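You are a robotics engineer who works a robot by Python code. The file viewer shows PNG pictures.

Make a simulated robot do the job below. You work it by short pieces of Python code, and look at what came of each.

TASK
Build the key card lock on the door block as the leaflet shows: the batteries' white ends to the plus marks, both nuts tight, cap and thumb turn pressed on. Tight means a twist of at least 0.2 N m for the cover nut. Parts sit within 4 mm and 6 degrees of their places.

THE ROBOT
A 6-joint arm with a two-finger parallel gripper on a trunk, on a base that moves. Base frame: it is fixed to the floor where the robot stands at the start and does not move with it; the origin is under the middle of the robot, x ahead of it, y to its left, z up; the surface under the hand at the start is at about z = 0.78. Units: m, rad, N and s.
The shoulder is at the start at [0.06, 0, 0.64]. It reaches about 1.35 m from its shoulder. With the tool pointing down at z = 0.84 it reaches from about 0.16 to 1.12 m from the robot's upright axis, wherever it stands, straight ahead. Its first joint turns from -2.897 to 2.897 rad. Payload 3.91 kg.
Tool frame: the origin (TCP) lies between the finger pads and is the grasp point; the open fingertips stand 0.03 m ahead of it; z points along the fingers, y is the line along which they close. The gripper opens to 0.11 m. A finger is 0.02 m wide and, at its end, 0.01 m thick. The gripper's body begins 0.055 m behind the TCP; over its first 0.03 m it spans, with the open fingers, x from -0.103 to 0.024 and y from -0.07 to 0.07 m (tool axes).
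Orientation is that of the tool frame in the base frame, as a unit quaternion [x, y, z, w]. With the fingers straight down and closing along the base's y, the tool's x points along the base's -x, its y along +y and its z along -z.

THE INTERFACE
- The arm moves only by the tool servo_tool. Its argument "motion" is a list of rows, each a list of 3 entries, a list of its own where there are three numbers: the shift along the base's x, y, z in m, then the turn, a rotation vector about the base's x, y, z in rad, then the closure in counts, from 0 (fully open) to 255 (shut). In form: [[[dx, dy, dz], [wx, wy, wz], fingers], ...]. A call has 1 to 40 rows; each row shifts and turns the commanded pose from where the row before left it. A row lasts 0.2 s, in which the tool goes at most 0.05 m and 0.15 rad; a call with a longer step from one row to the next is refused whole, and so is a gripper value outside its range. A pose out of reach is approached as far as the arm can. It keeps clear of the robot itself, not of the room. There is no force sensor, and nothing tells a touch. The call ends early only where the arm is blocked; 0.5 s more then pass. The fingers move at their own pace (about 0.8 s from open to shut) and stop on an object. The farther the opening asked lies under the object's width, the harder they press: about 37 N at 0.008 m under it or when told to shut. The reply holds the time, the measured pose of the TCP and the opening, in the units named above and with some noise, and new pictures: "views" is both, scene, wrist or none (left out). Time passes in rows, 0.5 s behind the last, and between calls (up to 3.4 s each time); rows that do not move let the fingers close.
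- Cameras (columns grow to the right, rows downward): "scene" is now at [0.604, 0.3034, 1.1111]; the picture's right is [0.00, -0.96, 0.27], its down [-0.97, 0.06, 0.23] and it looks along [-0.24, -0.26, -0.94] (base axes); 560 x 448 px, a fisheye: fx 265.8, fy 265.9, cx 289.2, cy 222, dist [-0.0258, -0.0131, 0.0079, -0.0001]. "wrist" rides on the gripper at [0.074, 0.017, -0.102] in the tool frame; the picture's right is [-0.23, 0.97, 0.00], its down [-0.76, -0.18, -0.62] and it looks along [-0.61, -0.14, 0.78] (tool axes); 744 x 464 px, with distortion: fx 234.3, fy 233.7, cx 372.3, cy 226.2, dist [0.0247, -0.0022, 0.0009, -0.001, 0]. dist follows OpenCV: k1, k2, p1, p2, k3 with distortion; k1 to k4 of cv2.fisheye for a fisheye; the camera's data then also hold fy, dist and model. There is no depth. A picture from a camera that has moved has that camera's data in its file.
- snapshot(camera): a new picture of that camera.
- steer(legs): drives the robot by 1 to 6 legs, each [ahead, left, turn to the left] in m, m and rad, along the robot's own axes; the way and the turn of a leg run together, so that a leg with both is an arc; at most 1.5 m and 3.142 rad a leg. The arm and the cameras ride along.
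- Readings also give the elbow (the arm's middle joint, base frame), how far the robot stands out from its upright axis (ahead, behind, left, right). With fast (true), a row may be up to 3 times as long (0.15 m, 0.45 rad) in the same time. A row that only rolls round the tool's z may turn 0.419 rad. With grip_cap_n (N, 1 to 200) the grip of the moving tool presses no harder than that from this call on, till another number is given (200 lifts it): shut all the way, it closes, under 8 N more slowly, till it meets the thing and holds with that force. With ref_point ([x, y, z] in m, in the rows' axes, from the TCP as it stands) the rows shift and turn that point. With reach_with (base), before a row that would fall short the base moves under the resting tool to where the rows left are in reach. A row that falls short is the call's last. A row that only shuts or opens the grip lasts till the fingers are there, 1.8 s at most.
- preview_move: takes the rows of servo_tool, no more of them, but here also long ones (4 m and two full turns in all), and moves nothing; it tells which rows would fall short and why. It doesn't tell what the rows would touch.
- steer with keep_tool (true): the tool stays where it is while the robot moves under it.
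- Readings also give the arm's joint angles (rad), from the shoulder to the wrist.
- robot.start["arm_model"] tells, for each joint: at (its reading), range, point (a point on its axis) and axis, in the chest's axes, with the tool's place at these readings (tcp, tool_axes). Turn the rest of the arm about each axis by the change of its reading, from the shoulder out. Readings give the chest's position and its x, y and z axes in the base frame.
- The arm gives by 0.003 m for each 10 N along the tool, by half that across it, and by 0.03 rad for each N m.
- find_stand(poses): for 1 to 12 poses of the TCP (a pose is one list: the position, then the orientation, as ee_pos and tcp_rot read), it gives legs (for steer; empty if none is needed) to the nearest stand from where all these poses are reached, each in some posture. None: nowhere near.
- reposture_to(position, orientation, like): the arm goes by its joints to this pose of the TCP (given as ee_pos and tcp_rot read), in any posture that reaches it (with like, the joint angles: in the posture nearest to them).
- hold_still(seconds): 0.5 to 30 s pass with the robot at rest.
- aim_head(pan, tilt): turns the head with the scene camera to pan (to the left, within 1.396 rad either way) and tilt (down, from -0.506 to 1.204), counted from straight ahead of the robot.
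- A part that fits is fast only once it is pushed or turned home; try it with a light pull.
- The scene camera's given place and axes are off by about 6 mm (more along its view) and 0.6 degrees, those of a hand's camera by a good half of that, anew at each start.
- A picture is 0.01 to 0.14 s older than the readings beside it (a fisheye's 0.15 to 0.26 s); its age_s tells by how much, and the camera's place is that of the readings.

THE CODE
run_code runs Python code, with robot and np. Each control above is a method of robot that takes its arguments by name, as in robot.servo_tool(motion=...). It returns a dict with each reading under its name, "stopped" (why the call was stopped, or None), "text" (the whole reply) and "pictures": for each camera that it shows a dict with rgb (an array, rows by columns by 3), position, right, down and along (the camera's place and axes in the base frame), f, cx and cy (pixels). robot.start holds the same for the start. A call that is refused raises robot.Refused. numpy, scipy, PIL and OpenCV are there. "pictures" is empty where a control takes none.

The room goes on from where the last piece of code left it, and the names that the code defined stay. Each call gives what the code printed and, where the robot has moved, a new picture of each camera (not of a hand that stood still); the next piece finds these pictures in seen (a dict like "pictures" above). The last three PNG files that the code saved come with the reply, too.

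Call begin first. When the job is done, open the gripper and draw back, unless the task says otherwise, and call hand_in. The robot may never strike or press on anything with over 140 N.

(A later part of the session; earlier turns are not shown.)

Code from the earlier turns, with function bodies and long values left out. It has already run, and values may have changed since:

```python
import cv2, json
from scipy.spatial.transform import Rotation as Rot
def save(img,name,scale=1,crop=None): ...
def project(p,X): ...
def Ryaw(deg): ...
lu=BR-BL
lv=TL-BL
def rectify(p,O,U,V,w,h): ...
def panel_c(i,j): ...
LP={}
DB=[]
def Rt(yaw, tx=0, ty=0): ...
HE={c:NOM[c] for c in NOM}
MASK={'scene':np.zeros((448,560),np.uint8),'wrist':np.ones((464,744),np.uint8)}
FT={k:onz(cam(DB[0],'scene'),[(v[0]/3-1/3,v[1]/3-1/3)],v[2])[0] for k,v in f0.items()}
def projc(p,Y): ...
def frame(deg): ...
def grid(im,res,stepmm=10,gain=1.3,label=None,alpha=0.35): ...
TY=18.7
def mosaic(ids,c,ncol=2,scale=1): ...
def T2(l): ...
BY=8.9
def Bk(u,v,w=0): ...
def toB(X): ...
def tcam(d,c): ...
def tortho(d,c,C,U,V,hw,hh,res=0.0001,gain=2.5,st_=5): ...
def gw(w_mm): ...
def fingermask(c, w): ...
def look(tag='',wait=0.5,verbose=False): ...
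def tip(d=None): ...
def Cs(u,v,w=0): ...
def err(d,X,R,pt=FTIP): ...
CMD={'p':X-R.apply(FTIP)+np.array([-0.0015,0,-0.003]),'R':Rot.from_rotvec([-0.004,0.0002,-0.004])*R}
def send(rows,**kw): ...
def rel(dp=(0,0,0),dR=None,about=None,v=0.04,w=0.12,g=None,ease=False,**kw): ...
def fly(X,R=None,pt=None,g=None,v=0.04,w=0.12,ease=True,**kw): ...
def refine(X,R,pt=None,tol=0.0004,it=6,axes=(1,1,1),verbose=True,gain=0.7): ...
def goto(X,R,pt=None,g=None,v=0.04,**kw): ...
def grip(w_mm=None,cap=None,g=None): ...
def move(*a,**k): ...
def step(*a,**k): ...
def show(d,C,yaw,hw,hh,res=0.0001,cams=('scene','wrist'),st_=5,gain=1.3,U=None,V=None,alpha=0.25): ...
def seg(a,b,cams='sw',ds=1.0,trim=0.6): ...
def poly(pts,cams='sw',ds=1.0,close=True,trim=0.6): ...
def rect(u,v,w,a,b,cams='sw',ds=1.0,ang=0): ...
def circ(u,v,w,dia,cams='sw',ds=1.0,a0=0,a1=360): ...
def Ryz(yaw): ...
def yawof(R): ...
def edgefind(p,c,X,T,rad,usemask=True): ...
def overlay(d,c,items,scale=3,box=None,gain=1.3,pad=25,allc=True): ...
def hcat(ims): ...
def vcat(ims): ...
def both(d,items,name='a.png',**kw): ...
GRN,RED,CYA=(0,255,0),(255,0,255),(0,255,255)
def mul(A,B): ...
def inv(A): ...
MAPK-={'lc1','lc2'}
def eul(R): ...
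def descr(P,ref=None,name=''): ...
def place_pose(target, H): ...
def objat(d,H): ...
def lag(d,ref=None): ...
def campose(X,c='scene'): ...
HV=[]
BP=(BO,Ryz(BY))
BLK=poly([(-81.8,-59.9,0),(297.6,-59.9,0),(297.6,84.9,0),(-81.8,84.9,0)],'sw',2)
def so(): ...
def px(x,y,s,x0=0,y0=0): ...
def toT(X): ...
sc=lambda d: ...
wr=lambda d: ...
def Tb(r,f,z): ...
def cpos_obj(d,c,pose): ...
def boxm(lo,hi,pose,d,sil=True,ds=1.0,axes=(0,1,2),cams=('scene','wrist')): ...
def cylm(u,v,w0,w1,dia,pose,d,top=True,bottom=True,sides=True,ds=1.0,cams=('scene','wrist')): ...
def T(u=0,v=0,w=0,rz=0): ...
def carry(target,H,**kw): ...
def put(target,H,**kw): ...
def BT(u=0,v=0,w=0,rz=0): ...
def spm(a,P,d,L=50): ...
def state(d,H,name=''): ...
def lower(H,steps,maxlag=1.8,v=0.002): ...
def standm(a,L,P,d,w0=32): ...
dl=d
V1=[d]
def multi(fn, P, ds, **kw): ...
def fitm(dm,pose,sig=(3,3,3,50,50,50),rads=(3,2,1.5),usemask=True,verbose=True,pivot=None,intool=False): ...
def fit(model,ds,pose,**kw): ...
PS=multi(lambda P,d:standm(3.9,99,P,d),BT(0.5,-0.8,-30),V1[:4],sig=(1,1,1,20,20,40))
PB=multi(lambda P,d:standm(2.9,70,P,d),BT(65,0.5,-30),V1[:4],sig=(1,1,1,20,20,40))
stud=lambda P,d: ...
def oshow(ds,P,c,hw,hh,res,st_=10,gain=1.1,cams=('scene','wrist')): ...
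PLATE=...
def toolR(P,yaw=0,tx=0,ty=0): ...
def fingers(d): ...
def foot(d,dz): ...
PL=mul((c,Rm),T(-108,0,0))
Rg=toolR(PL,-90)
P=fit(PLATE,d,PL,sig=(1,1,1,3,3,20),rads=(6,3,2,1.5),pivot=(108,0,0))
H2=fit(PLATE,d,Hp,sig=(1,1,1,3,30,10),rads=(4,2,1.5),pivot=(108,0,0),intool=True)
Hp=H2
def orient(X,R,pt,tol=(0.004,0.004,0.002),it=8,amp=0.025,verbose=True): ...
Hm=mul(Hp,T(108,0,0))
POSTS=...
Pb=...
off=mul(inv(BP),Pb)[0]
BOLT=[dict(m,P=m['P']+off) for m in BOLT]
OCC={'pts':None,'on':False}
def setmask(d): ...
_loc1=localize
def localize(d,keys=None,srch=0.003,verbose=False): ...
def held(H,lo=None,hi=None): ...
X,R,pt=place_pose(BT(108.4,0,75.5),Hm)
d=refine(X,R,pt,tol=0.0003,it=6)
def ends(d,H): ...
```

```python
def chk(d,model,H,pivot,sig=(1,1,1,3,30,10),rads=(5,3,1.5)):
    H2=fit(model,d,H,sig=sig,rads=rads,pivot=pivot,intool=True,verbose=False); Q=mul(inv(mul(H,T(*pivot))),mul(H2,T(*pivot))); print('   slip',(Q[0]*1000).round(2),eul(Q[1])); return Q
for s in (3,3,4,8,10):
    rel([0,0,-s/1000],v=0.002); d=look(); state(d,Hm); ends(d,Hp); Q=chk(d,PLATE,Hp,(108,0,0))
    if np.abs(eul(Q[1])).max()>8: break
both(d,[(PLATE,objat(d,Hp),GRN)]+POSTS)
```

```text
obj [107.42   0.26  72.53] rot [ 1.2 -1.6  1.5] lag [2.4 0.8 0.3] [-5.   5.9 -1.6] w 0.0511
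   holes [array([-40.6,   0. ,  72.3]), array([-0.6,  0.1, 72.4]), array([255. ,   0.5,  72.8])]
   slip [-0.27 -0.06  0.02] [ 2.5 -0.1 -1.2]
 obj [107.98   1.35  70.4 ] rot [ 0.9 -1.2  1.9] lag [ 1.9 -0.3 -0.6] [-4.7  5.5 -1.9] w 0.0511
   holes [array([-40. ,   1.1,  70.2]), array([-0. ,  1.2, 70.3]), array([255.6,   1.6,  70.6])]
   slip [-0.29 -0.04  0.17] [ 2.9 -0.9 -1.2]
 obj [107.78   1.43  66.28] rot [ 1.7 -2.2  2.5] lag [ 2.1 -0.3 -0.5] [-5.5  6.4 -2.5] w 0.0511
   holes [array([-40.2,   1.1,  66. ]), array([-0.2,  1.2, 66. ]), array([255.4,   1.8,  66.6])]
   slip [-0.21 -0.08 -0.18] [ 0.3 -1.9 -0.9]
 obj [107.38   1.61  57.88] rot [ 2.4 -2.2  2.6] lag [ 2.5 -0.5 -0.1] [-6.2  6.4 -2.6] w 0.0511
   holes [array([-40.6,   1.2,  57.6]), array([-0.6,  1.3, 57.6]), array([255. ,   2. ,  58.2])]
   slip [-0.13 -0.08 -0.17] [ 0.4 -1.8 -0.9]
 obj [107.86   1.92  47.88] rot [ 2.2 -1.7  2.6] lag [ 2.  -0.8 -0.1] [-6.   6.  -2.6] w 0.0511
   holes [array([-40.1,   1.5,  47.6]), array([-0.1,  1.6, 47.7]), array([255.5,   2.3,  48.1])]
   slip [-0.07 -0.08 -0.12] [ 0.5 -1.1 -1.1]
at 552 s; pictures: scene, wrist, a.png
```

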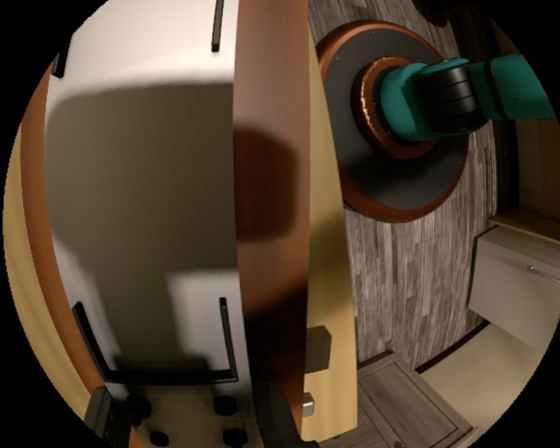

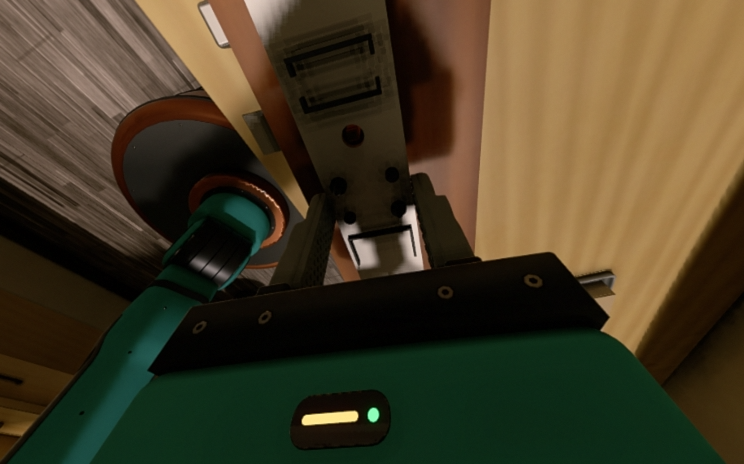

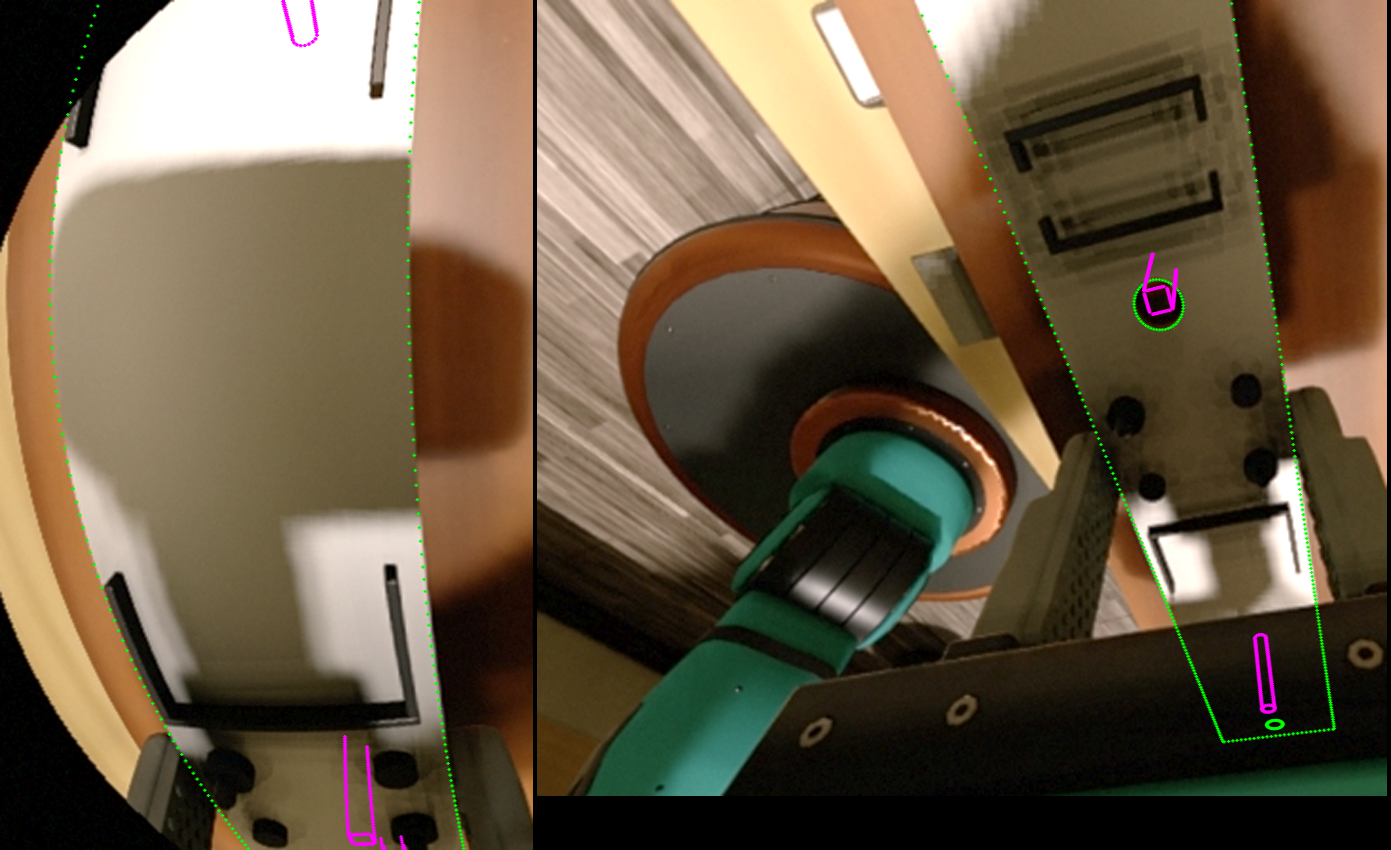

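```python
X,R,pt=place_pose(BT(108.1,0.1,45.5),Hm)
d=refine(X,R,pt,tol=0.0003,it=8); state(d,Hm); ends(d,Hp)
for s in (2,2,2,3,3):
    rel([0,0,-s/1000],v=0.002); d=look(); state(d,Hm); ends(d,Hp); Q=chk(d,PLATE,Hp,(108,0,0))
    if np.abs(eul(Q[1])).max()>8: break
save(overlay(d,'wrist',[(PLATE,objat(d,Hp),GRN)],6,(280,80,430,200),gain=2),'a.png')
```

```text
it 8 err mm [ 0.09 -1.05  0.29] mrad [-1.1 -2.5  2.5] cmd-meas [ 0.6 -1.2 -0.6] nloc -1 w 0.0511
 obj [109.15   0.03  45.79] rot [ 2.3 -1.4  2.5] lag [ 1.1  0.2 -0.6] [-6.1  5.7 -2.5] w 0.0511
   holes [array([-38.8,  -0.3,  45.6]), array([ 1.2, -0.2, 45.6]), array([256.7,   0.4,  46. ])]
 obj [108.24   0.07  42.96] rot [ 2.7 -1.4  2.3] lag [2.  0.2 0.2] [-6.5  5.7 -2.3] w 0.0511
   holes [array([-39.8,  -0.3,  42.7]), array([ 0.2, -0.2, 42.8]), array([255.8,   0.4,  43.2])]
   slip [-0.01 -0.08 -0.11] [ 0.6 -0.9 -1.1]
 obj [108.45   0.14  41.15] rot [ 1.9 -1.2  2.3] lag [ 1.8  0.1 -0. ] [-5.7  5.5 -2.3] w 0.0511
   holes [array([-39.6,  -0.2,  41. ]), array([ 0.4, -0.1, 41. ]), array([256. ,   0.5,  41.3])]
   slip [-0.03 -0.08 -0.08] [ 0.7 -0.7 -1.2]
 obj [108.27   0.26  38.52] rot [ 1.7 -1.2  2.1] lag [ 2.  -0.   0.6] [-5.5  5.4 -2.1] w 0.0511
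   holes [array([-39.7,  -0.1,  38.3]), array([ 0.3,  0. , 38.4]), array([255.9,   0.6,  38.7])]
   slip [-0.03 -0.08 -0.07] [ 0.7 -0.6 -1.2]
 obj [108.93   0.34  36.04] rot [ 1.4 -1.   1.8] lag [ 1.4 -0.1  0.1] [-5.2  5.2 -1.8] w 0.0511
   holes [array([-39.1,   0.1,  35.9]), array([ 0.9,  0.1, 35.9]), array([256.5,   0.6,  36.2])]
   slip [-0.12 -0.08 -0.07] [ 0.7 -0.6 -1.1]
 obj [108.49   0.36  32.92] rot [ 1.3 -1.5  2.1] lag [ 1.8 -0.1  0.2] [-5.1  5.7 -2.1] w 0.0511
   holes [array([-39.5,   0. ,  32.7]), array([ 0.5,  0.1, 32.8]), array([256.1,   0.7,  33.1])]
   slip [-0.18 -0.08 -0.06] [ 0.8 -0.4 -1.1]
at 565 s; pictures: scene, wrist, a.png
```

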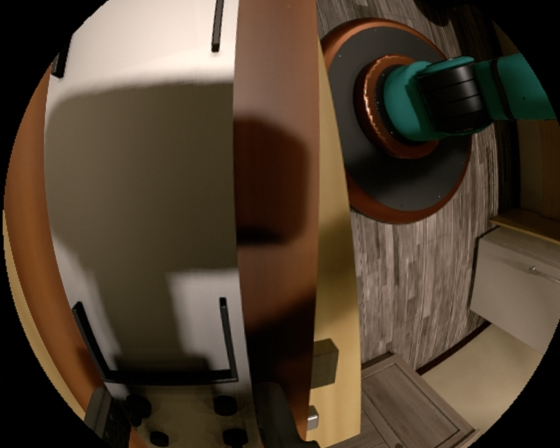

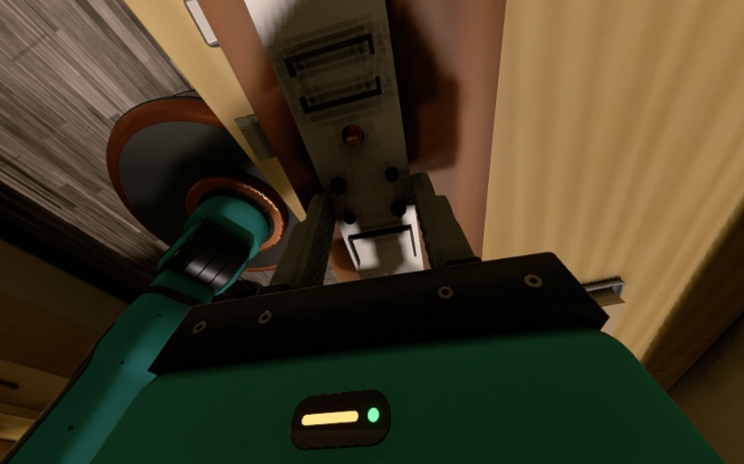

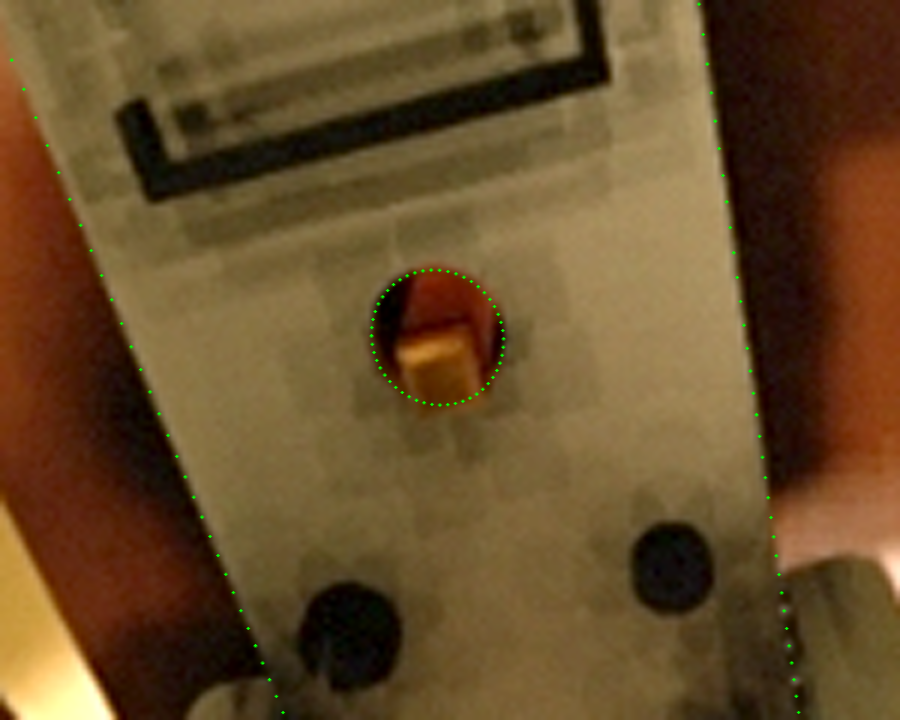

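```python
for s in (8,8,7):
    rel([0,0,-s/1000],v=0.003); d=look(); q,l=state(d,Hm); Q=chk(d,PLATE,Hp,(108,0,0))
    assert np.abs(eul(Q[1])).max()<8
h=toB(tip(d))[2]; print('tip',h); rel([0,0,-(h-0.8)/1000],v=0.002); d=look(); state(d,Hm)
print(grip(64)); held(None)
rel([0,0,0.09],v=0.015,ease=True)
V2=[look()]
for (u,v,w,R) in [(180,-60,85,Ryaw(BY)),(80,-70,85,Ryaw(BY)),(0,-70,100,Ryaw(BY))]:
    V2.append(goto(Bk(u,v,w),R,it=0))
PP=fit(PLATE,V2,BT(0,0,3),rads=(3,2,1.5),pivot=(108,0,0),sig=(2,2,2,5,10,10)); descr(PP,BP,'plate'); descr(mul(PP,T(255.6,0,0)),BP,'right')
save(overlay(V2[2],'scene',[(PLATE,PP,GRN)],3,(0,60,560,330)),'a.png')
```

```text
obj [108.05   0.39  25.73] rot [ 1.5 -1.2  1.8] lag [ 2.2 -0.1 -0.6] [-5.3  5.5 -1.9] w 0.0511
   slip [-0.18 -0.08 -0.09] [ 0.3 -1.1 -1.1]
 obj [109.61  -0.43  17.81] rot [ 1.  -1.2  1. ] lag [ 0.7  0.7 -0.7] [-4.8  5.5 -1. ] w 0.0511
   slip [-0.24 -0.08 -0.08] [ 0.4 -0.8 -1.1]
 obj [109.32  -0.29  11.21] rot [ 1.3 -1.3  1.5] lag [ 1.   0.5 -1.1] [-5.1  5.6 -1.5] w 0.0511
   slip [-0.22 -0.08 -0.07] [ 0.4 -0.6 -1.2]
tip 5.7940919592534
 obj [108.84  -0.56   5.57] rot [ 1.2 -0.1 -0.1] lag [ 1.5  0.8 -0.4] [-5.   4.4  0.1] w 0.0511
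0.0637
it 0 err mm [1.42 2.22 0.03] mrad [ 3.7  1.  -2.6] cmd-meas [-1.4 -2.1 -0. ] nloc -1 w 0.0634
it 0 err mm [1.21 2.32 0.68] mrad [ 4.6  1.2 -1.9] cmd-meas [-1.2 -2.2 -0.7] nloc -1 w 0.0634
it 0 err mm [-0.87 -0.34 -0.56] mrad [ 3.4  1.1 -2. ] cmd-meas [0.8 0.4 0.6] nloc -1 w 0.0634
fit n 3545 med 0.17 inl 0.93 dx [ 0.43 -0.57  1.27  5.34 -0.4   0.81] sd [0.03 0.01 0.03 1.39 0.28 0.12]
plate pos mm [ 0.43 -0.66  4.23] rot mrad [ 5.3 -0.4  0.8]
right pos mm [256.03  -0.45   4.33] rot mrad [ 5.3 -0.4  0.8]
at 587 s; pictures: scene, wrist, a.png
```

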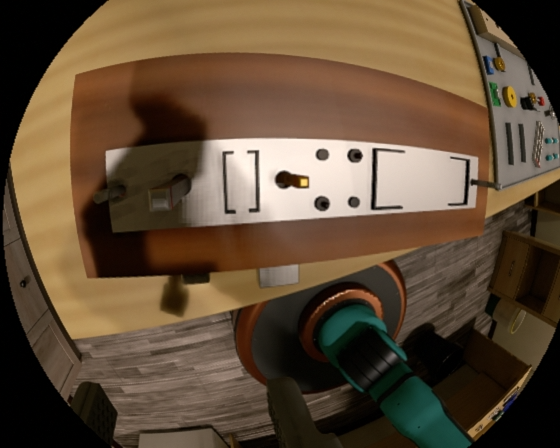

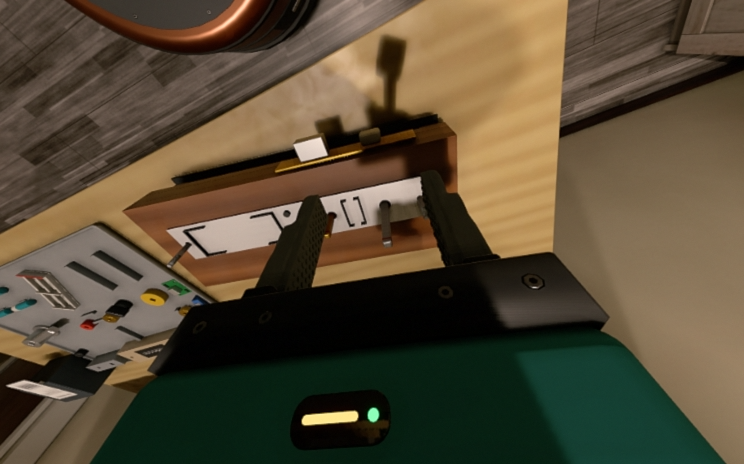

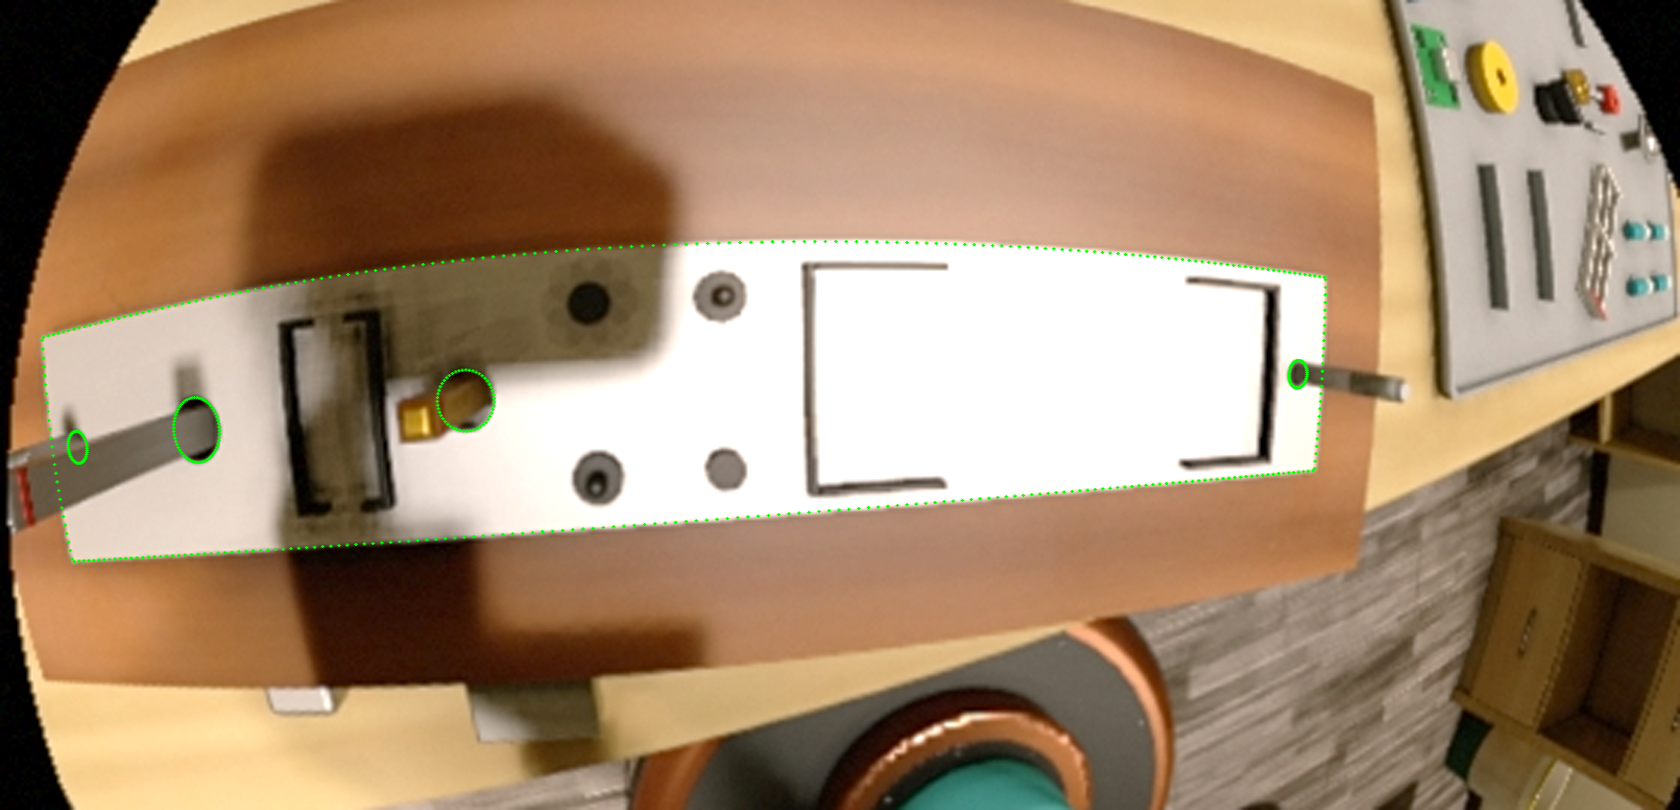

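```python
PP=BT(0.4,-0.6,4.2,0.046)
def shift(model,P): return [dict(m,P=P[0]+P[1].apply(m['P']),T=P[1].apply(m['T'])) for m in model]
POUT=poly([(-50,-26,0),(265.6,-26,0),(265.6,26,0),(-50,26,0)],ds=2)
STATIC=BOLT+shift(POUT,mul(inv(BP),PP))
V2.append(goto(Bk(60,-20,70),Rt(BY,0,-25),it=0)) if False else None
V2=[x for x in V2 if x is not None]
a=hcat([oshow([V2[2]],PP,(70,0,h),0.055,0.028,0.00013,st_=5,cams=(c,)) for h,c in((3,'scene'),(3,'wrist'))])
b=hcat([oshow([V2[0]],PP,(70,0,h),0.055,0.028,0.00013,st_=5,cams=(c,)) for h,c in((3,'wrist'),)]+[oshow([V2[1]],PP,(70,0,3),0.055,0.028,0.00013,st_=5,cams=('scene',))])
save(vcat([a,b]),'a.png')
fly(Bk(150,-40,130),Ryaw(BY)); fly(Tb(0.25,0.56,0.98),Ryaw(TY))
V3=[]
for (r_,f_,z,R) in [(0.23,0.56,0.86,Ryaw(TY)),(0.26,0.64,0.85,Ryaw(TY)),(0.25,0.60,0.85,Rt(TY,0,-20)),(0.20,0.65,0.86,Ryaw(TY-90))]:
    V3.append(goto(Tb(r_,f_,z),R,it=0))
save(hcat([V3[0]['scene']['rgb'][:330,50:400],V3[2]['scene']['rgb'][118:448,50:400]]),'b.png',2.5)
save(hcat([V3[1]['wrist']['rgb'][60:260,250:520],V3[3]['wrist']['rgb'][60:260,250:520]]),'c.png',3.3)
```

```text
it 0 err mm [0.32 1.08 0.32] mrad [10.9 -3.4  1.3] cmd-meas [-0.2 -0.8 -0.3] nloc 5 w 0.0634
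it 0 err mm [-0.16  0.53  1.15] mrad [11.  -3.   0.3] cmd-meas [ 0.2 -0.2 -1.1] nloc 11 w 0.0634
it 0 err mm [-1.06  0.79  0.53] mrad [ 3.2 -0.8  2.4] cmd-meas [ 1.1 -0.7 -0.5] nloc 13 w 0.0634
it 0 err mm [-0.73  1.4  -1.01] mrad [-5.4 -4.2  2.1] cmd-meas [ 0.8 -1.5  1. ] nloc 6 w 0.0634
at 607 s; pictures: scene, wrist, a.png, b.png, c.png
```

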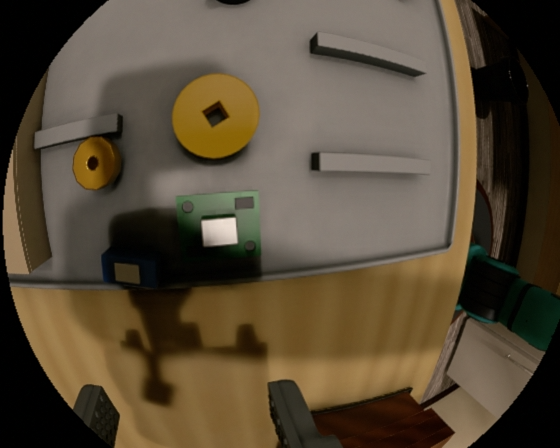

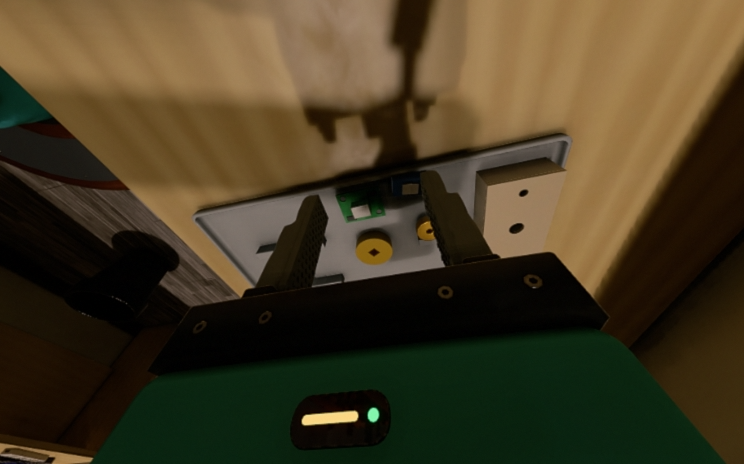

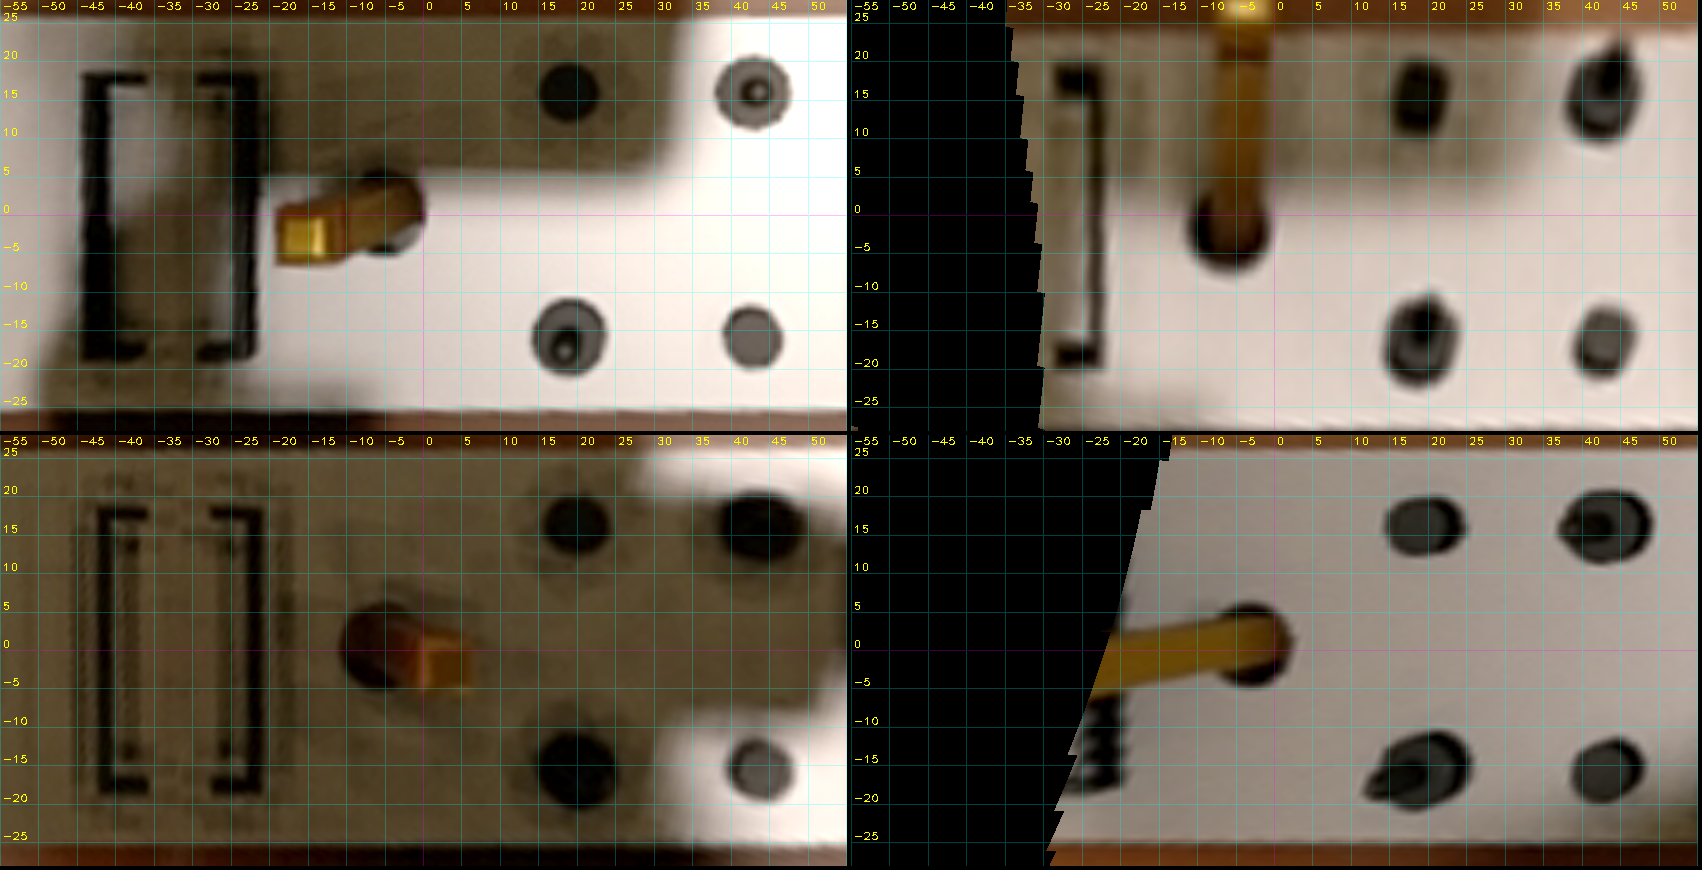

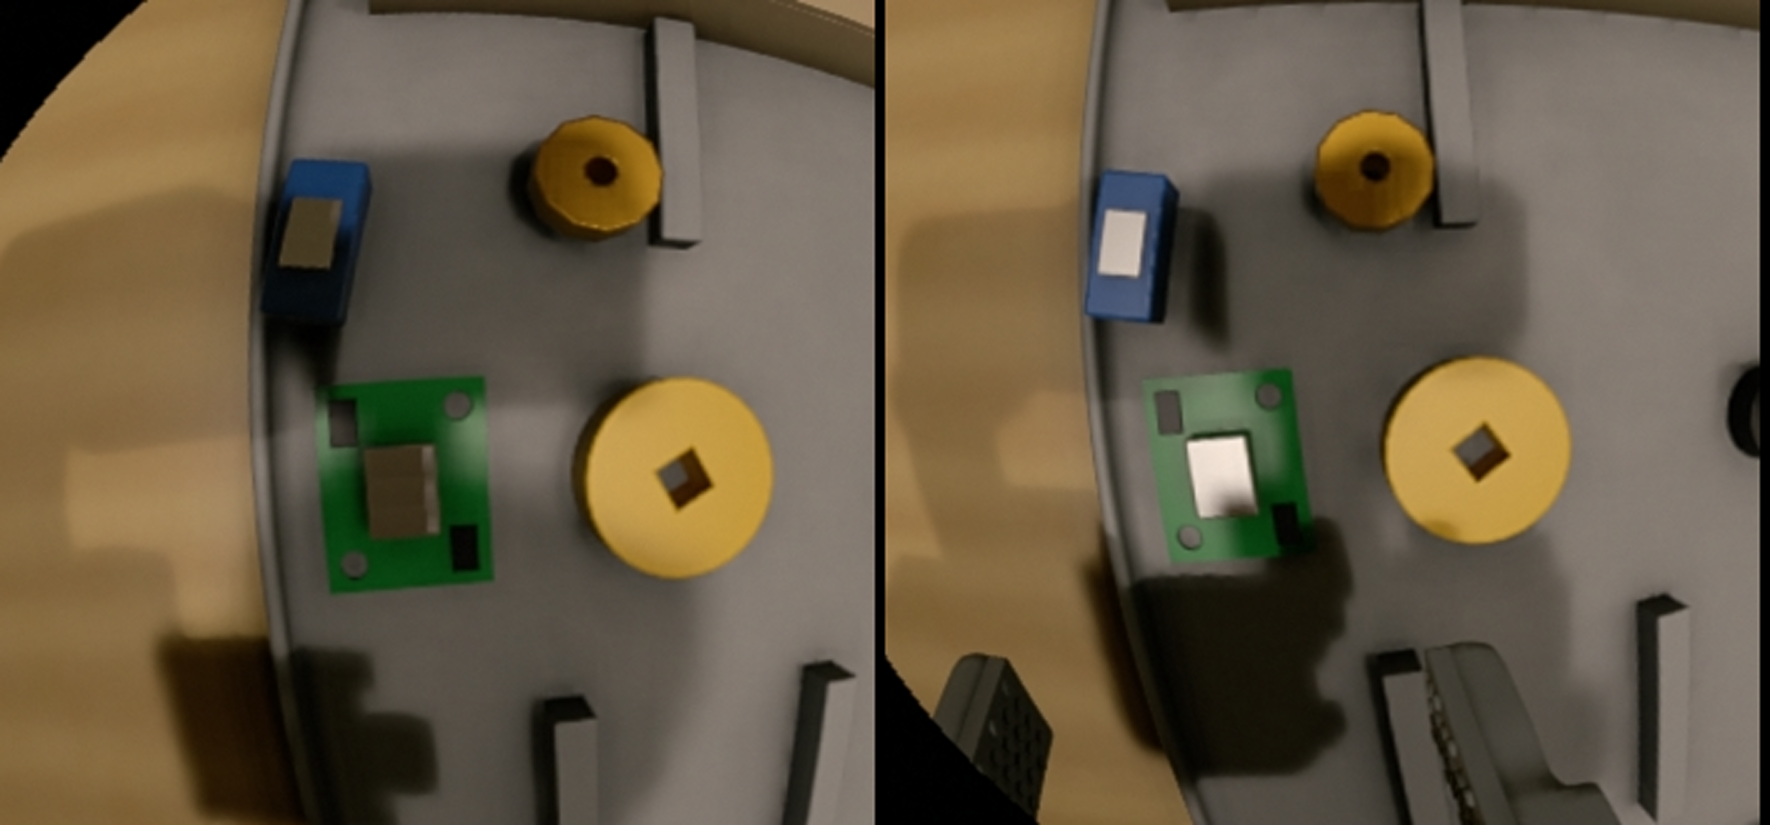

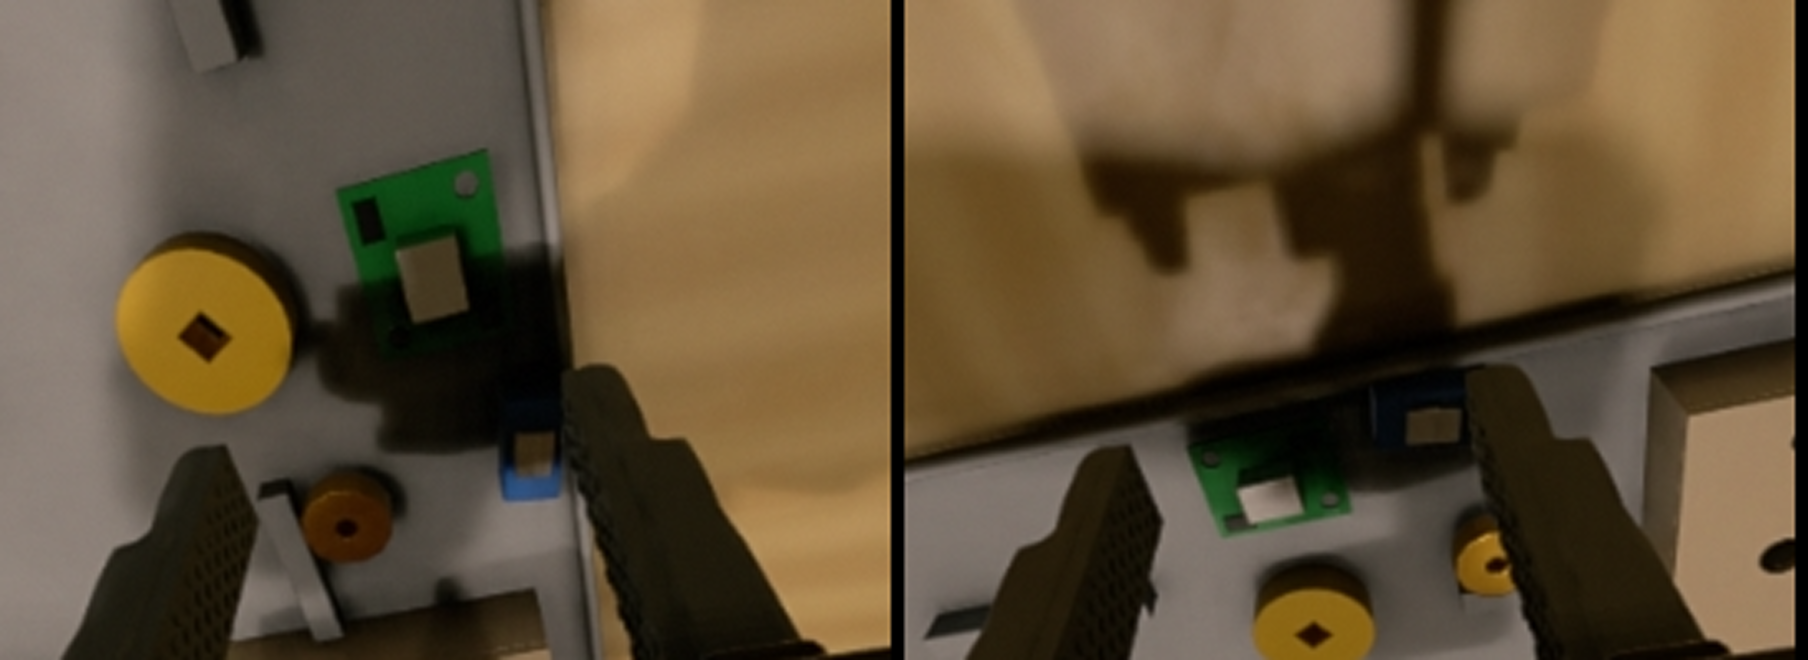

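```python
def TT(r,f,z,yaw=0): return (Tb(r,f,z),Ryz(TY+yaw))
print({k:toT(FT[k]) for k in('chip','blue','yd','red','n1','n2')})
c=toT(FT['chip'])
row=[oshow(V3,TT(c[0],c[1],z),(0,0,0),0.025,0.027,0.0001,st_=5,gain=1.4) for z in(0.7895,0.7987)]
c=toT(FT['blue']); row.append(oshow(V3,TT(c[0],c[1],0.8025),(0,0,0),0.015,0.027,0.0001,st_=5,gain=1.6))
c=toT(FT['yd']); row.append(oshow(V3,TT(c[0],c[1],0.8007),(0,0,0),0.025,0.027,0.0001,st_=5))
save(hcat(row),'a.png')
p=LP[1,0]; c=panel_c(1,0); a=rectify(p,c+lu*0.0+lv*-0.015,lu*0.05,-lv*0.06,700,600)
p=LP[1,1]; c=panel_c(1,1); b=rectify(p,c-lu*0.11+lv*-0.015,lu*0.07,-lv*0.075,700,530)
p=LP[1,0]; c=panel_c(1,0); e=rectify(p,c-lu*0.07+lv*0.145,lu*0.09,-lv*0.05,900,350)
save(vcat([hcat([a,b]),e]),'b.png')
```

```text
{'chip': array([0.2488, 0.6274, 0.799 ]), 'blue': array([0.2314, 0.678 , 0.8033]), 'yd': array([0.3058, 0.6278, 0.8006]), 'red': array([0.5314, 0.642 , 0.8001]), 'n1': array([0.2874, 0.6913, 0.8012]), 'n2': array([0.4528, 0.6407, 0.8011])}
at 607 s; pictures: a.png, b.png
```

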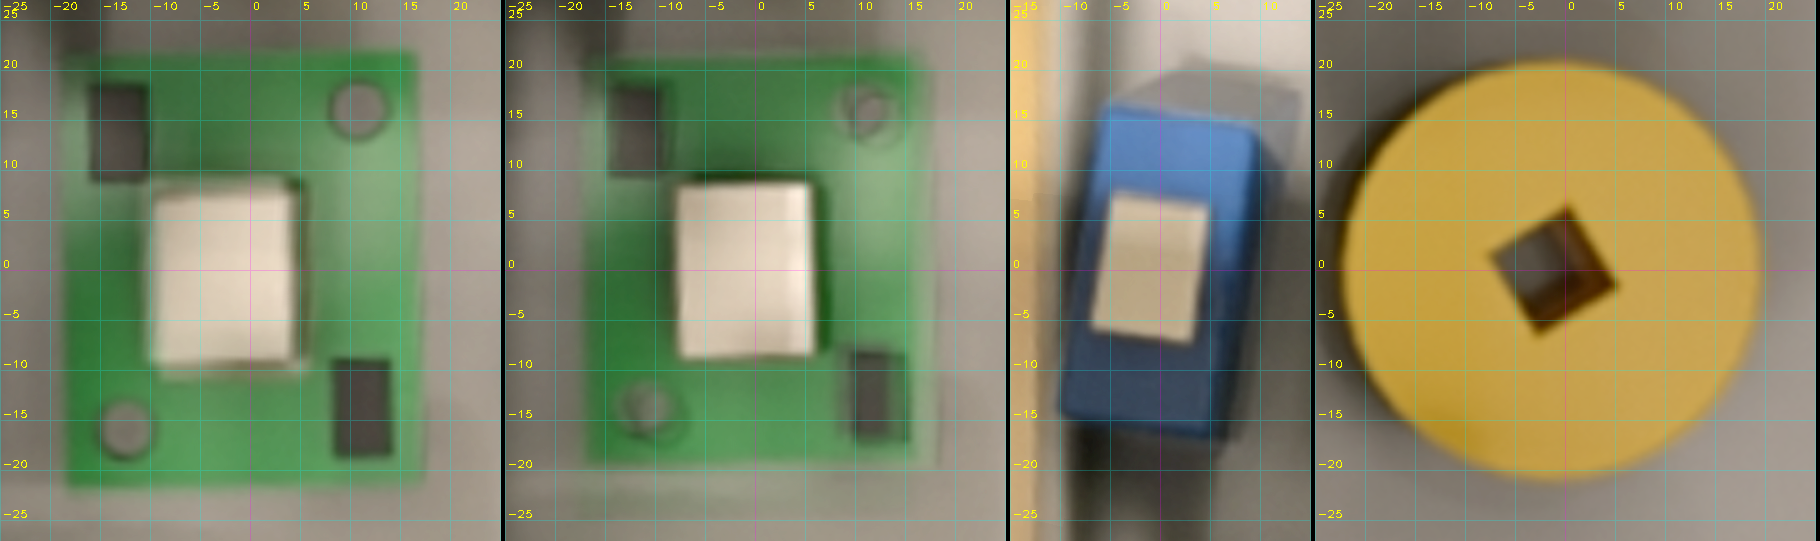

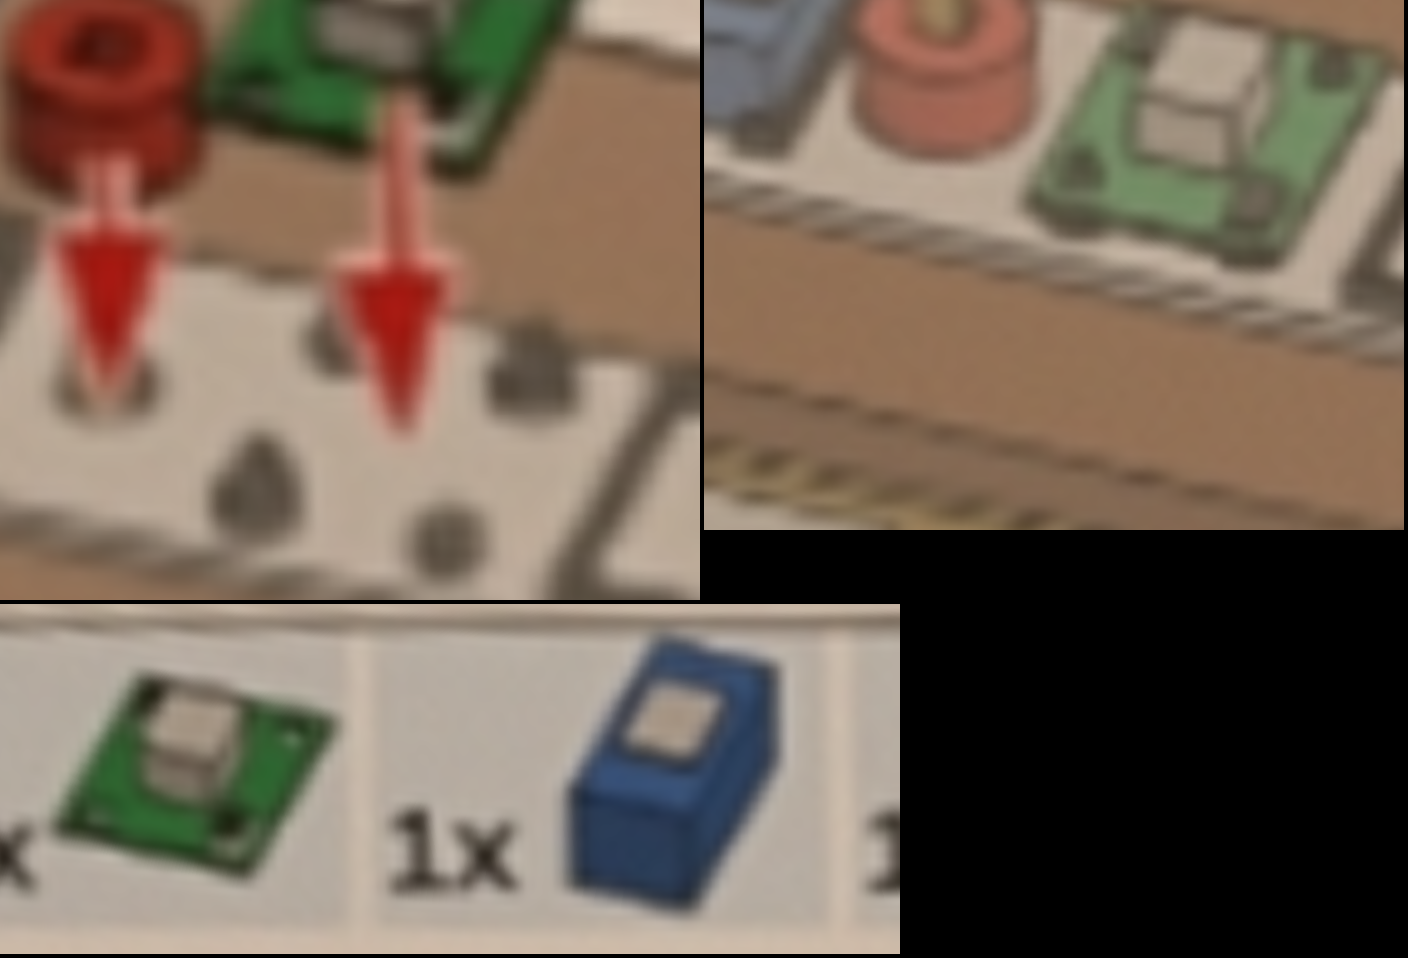

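```python
PCB=rect(0,0,0,36,43.6)+circ(-12,-16,0,6,ds=.5)+circ(12,16,0,6,ds=.5)
CHIP=rect(0,0,9.5,13.3,17.3)
P=fit(PCB+CHIP,V3,TT(0.2478,0.6274,0.7893,1),sig=(2,2,2,2,2,30),rads=(3,2,1.5)); descr(P); print(toT(P[0]))
def flat(P): return (P[0],Ryz(yawof(P[1])))
PC=flat(P)
MAPK.discard('chip')
grip(24)
fly(mul(PC,T(0,0,70))[0],toolR(PC))
d=goto(mul(PC,T(0,0,20))[0],toolR(PC),it=2,v=0.02)
P=fit(PCB+CHIP,d,PC,sig=(2,2,1,1,1,10),rads=(3,2,1.5)); descr(P,PC)
both(d,[(PCB+CHIP,P,GRN),foot(d,17)])
```

```text
fit n 2059 med 0.37 inl 0.74 dx [ 0.03 -0.1  -0.87  1.12 -1.15 -4.15] sd [0.02 0.02 0.05 1.59 1.68 1.37]
 [ 0.6736 -0.0336  0.7884] yaw 19.46 up [  -1.4    0.7 1000. ]
[0.2478 0.6273 0.7884]
it 2 err mm [-0.47  0.62 -0.1 ] mrad [ 7.7 -0.7 -5.7] cmd-meas [ 1.3 -2.3  0.1] nloc 4 w 0.0243
fit n 312 med 0.35 inl 0.67 dx [-0.12 -0.58 -0.44  0.02  0.01  2.21] sd [0.06 0.06 0.08 0.99 0.99 3.44]
 pos mm [-0.12 -0.58 -0.44] rot mrad [0.  0.  2.2]
at 617 s; pictures: scene, wrist, a.png
```

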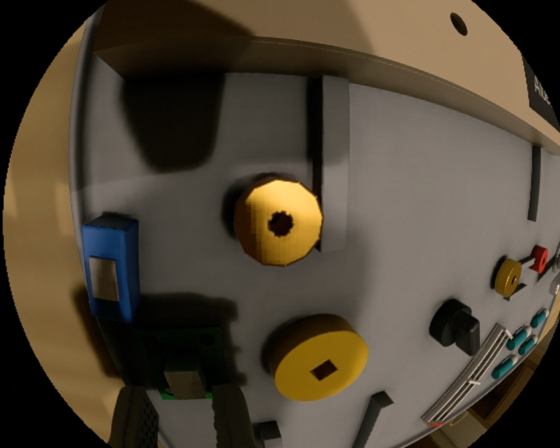

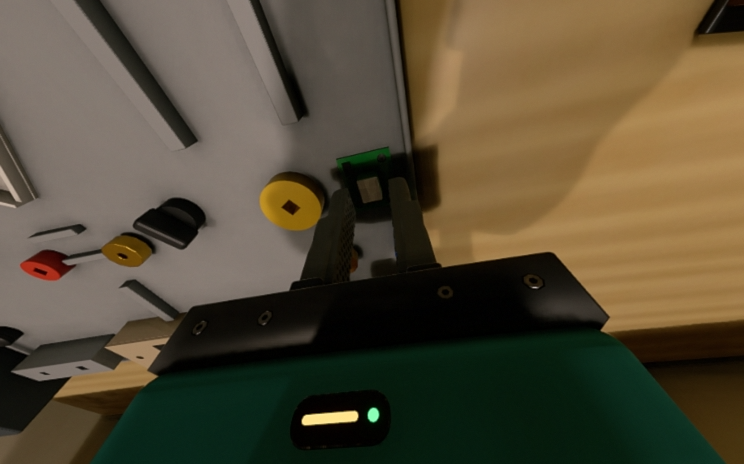

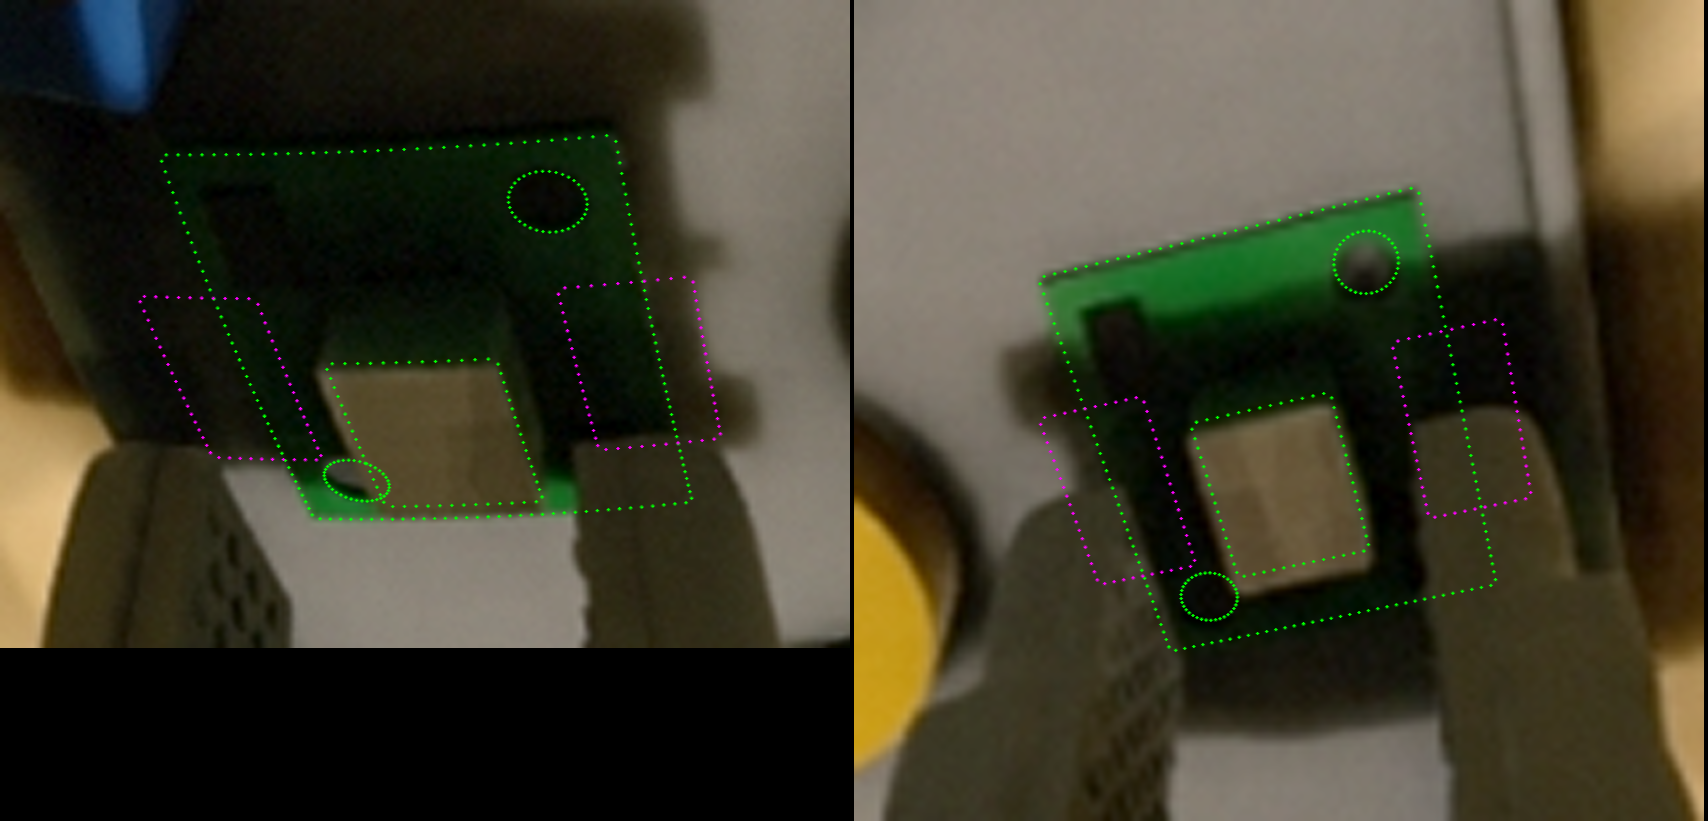

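```python
CHIP=rect(0,0,10.8,14,18)
d=goto(mul(PC,T(0,-0.3,3))[0],toolR(PC),it=2,v=0.008); print(lag(d))
print(grip(g=255,cap=22)); d=look(); Hb=mul(inv(d['pose']),PC)
rel([0,0,0.02],v=0.005); rel([0,0,0.12],v=0.03,ease=True); d1=look()
Hb2=fit(PCB+CHIP,d1,Hb,sig=(2,2,1,10,10,30),rads=(4,2,1.5),intool=True); descr(Hb2,Hb); Hb=Hb2
held(Hb,(-18,-22,-2),(18,22,0))
carry(BT(200,0,110),Hb); d=put(BT(101.1,-0.5,70),Hb,it=0); d=put(BT(101.1,-0.5,28),Hb,it=0,v=0.02)
Hb2=fit(PCB+CHIP,[d1,d],Hb,sig=(2,2,1,10,10,30),rads=(3,2,1.5),intool=True); descr(Hb2,Hb); Hb=Hb2; state(d,Hb)
pins=cylm(88.7,-16,0,3,9.6,PP,d,sides=False,bottom=False)+cylm(112.7,16,0,3,9.6,PP,d,sides=False,bottom=False)
both(d,[(PCB+CHIP,objat(d,Hb),GRN),(pins,PP,CYA)])
```

```text
it 2 err mm [ 0.1  -0.28  0.72] mrad [ 7.6  0.3 -5. ] cmd-meas [ 1.3 -1.6 -0.7] nloc 3 w 0.0243
(array([ 1.9694,  1.0336, -0.671 ]), array([-0.8639, -7.5376,  5.0124]))
0.0132
fit n 239 med 0.39 inl 0.74 dx [ 0.15 -0.81 -1.31 -4.06 -7.04 -0.58] sd [0.04 0.12 0.1  8.57 5.85 2.79]
 pos mm [ 0.15 -0.81 -1.31] rot mrad [-4.1 -7.  -0.6]
it 0 err mm [-0.16  0.89 -0.02] mrad [ 4.8 -4.2 -5.1] cmd-meas [ 0.3 -0.7  0. ] nloc -1 w 0.0132
it 0 err mm [ 0.23  1.02 -1.03] mrad [ 4.5 -4.5 -5.3] cmd-meas [-0.1 -0.9  1. ] nloc -1 w 0.0132
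fit n 441 med 0.33 inl 0.76 dx [ 0.05  0.1   0.13 -0.56 -7.54  1.7 ] sd [0.03 0.11 0.09 7.66 5.11 2.27]
 pos mm [0.05 0.1  0.13] rot mrad [-0.6 -7.5  1.7]
 obj [100.17  -0.02  27.1 ] rot [ 4.6 -3.8 -3.6] lag [ 1.  -0.4  1. ] [-5.1 -3.8  5.3] w 0.0132
at 636 s; pictures: scene, wrist, a.png
```

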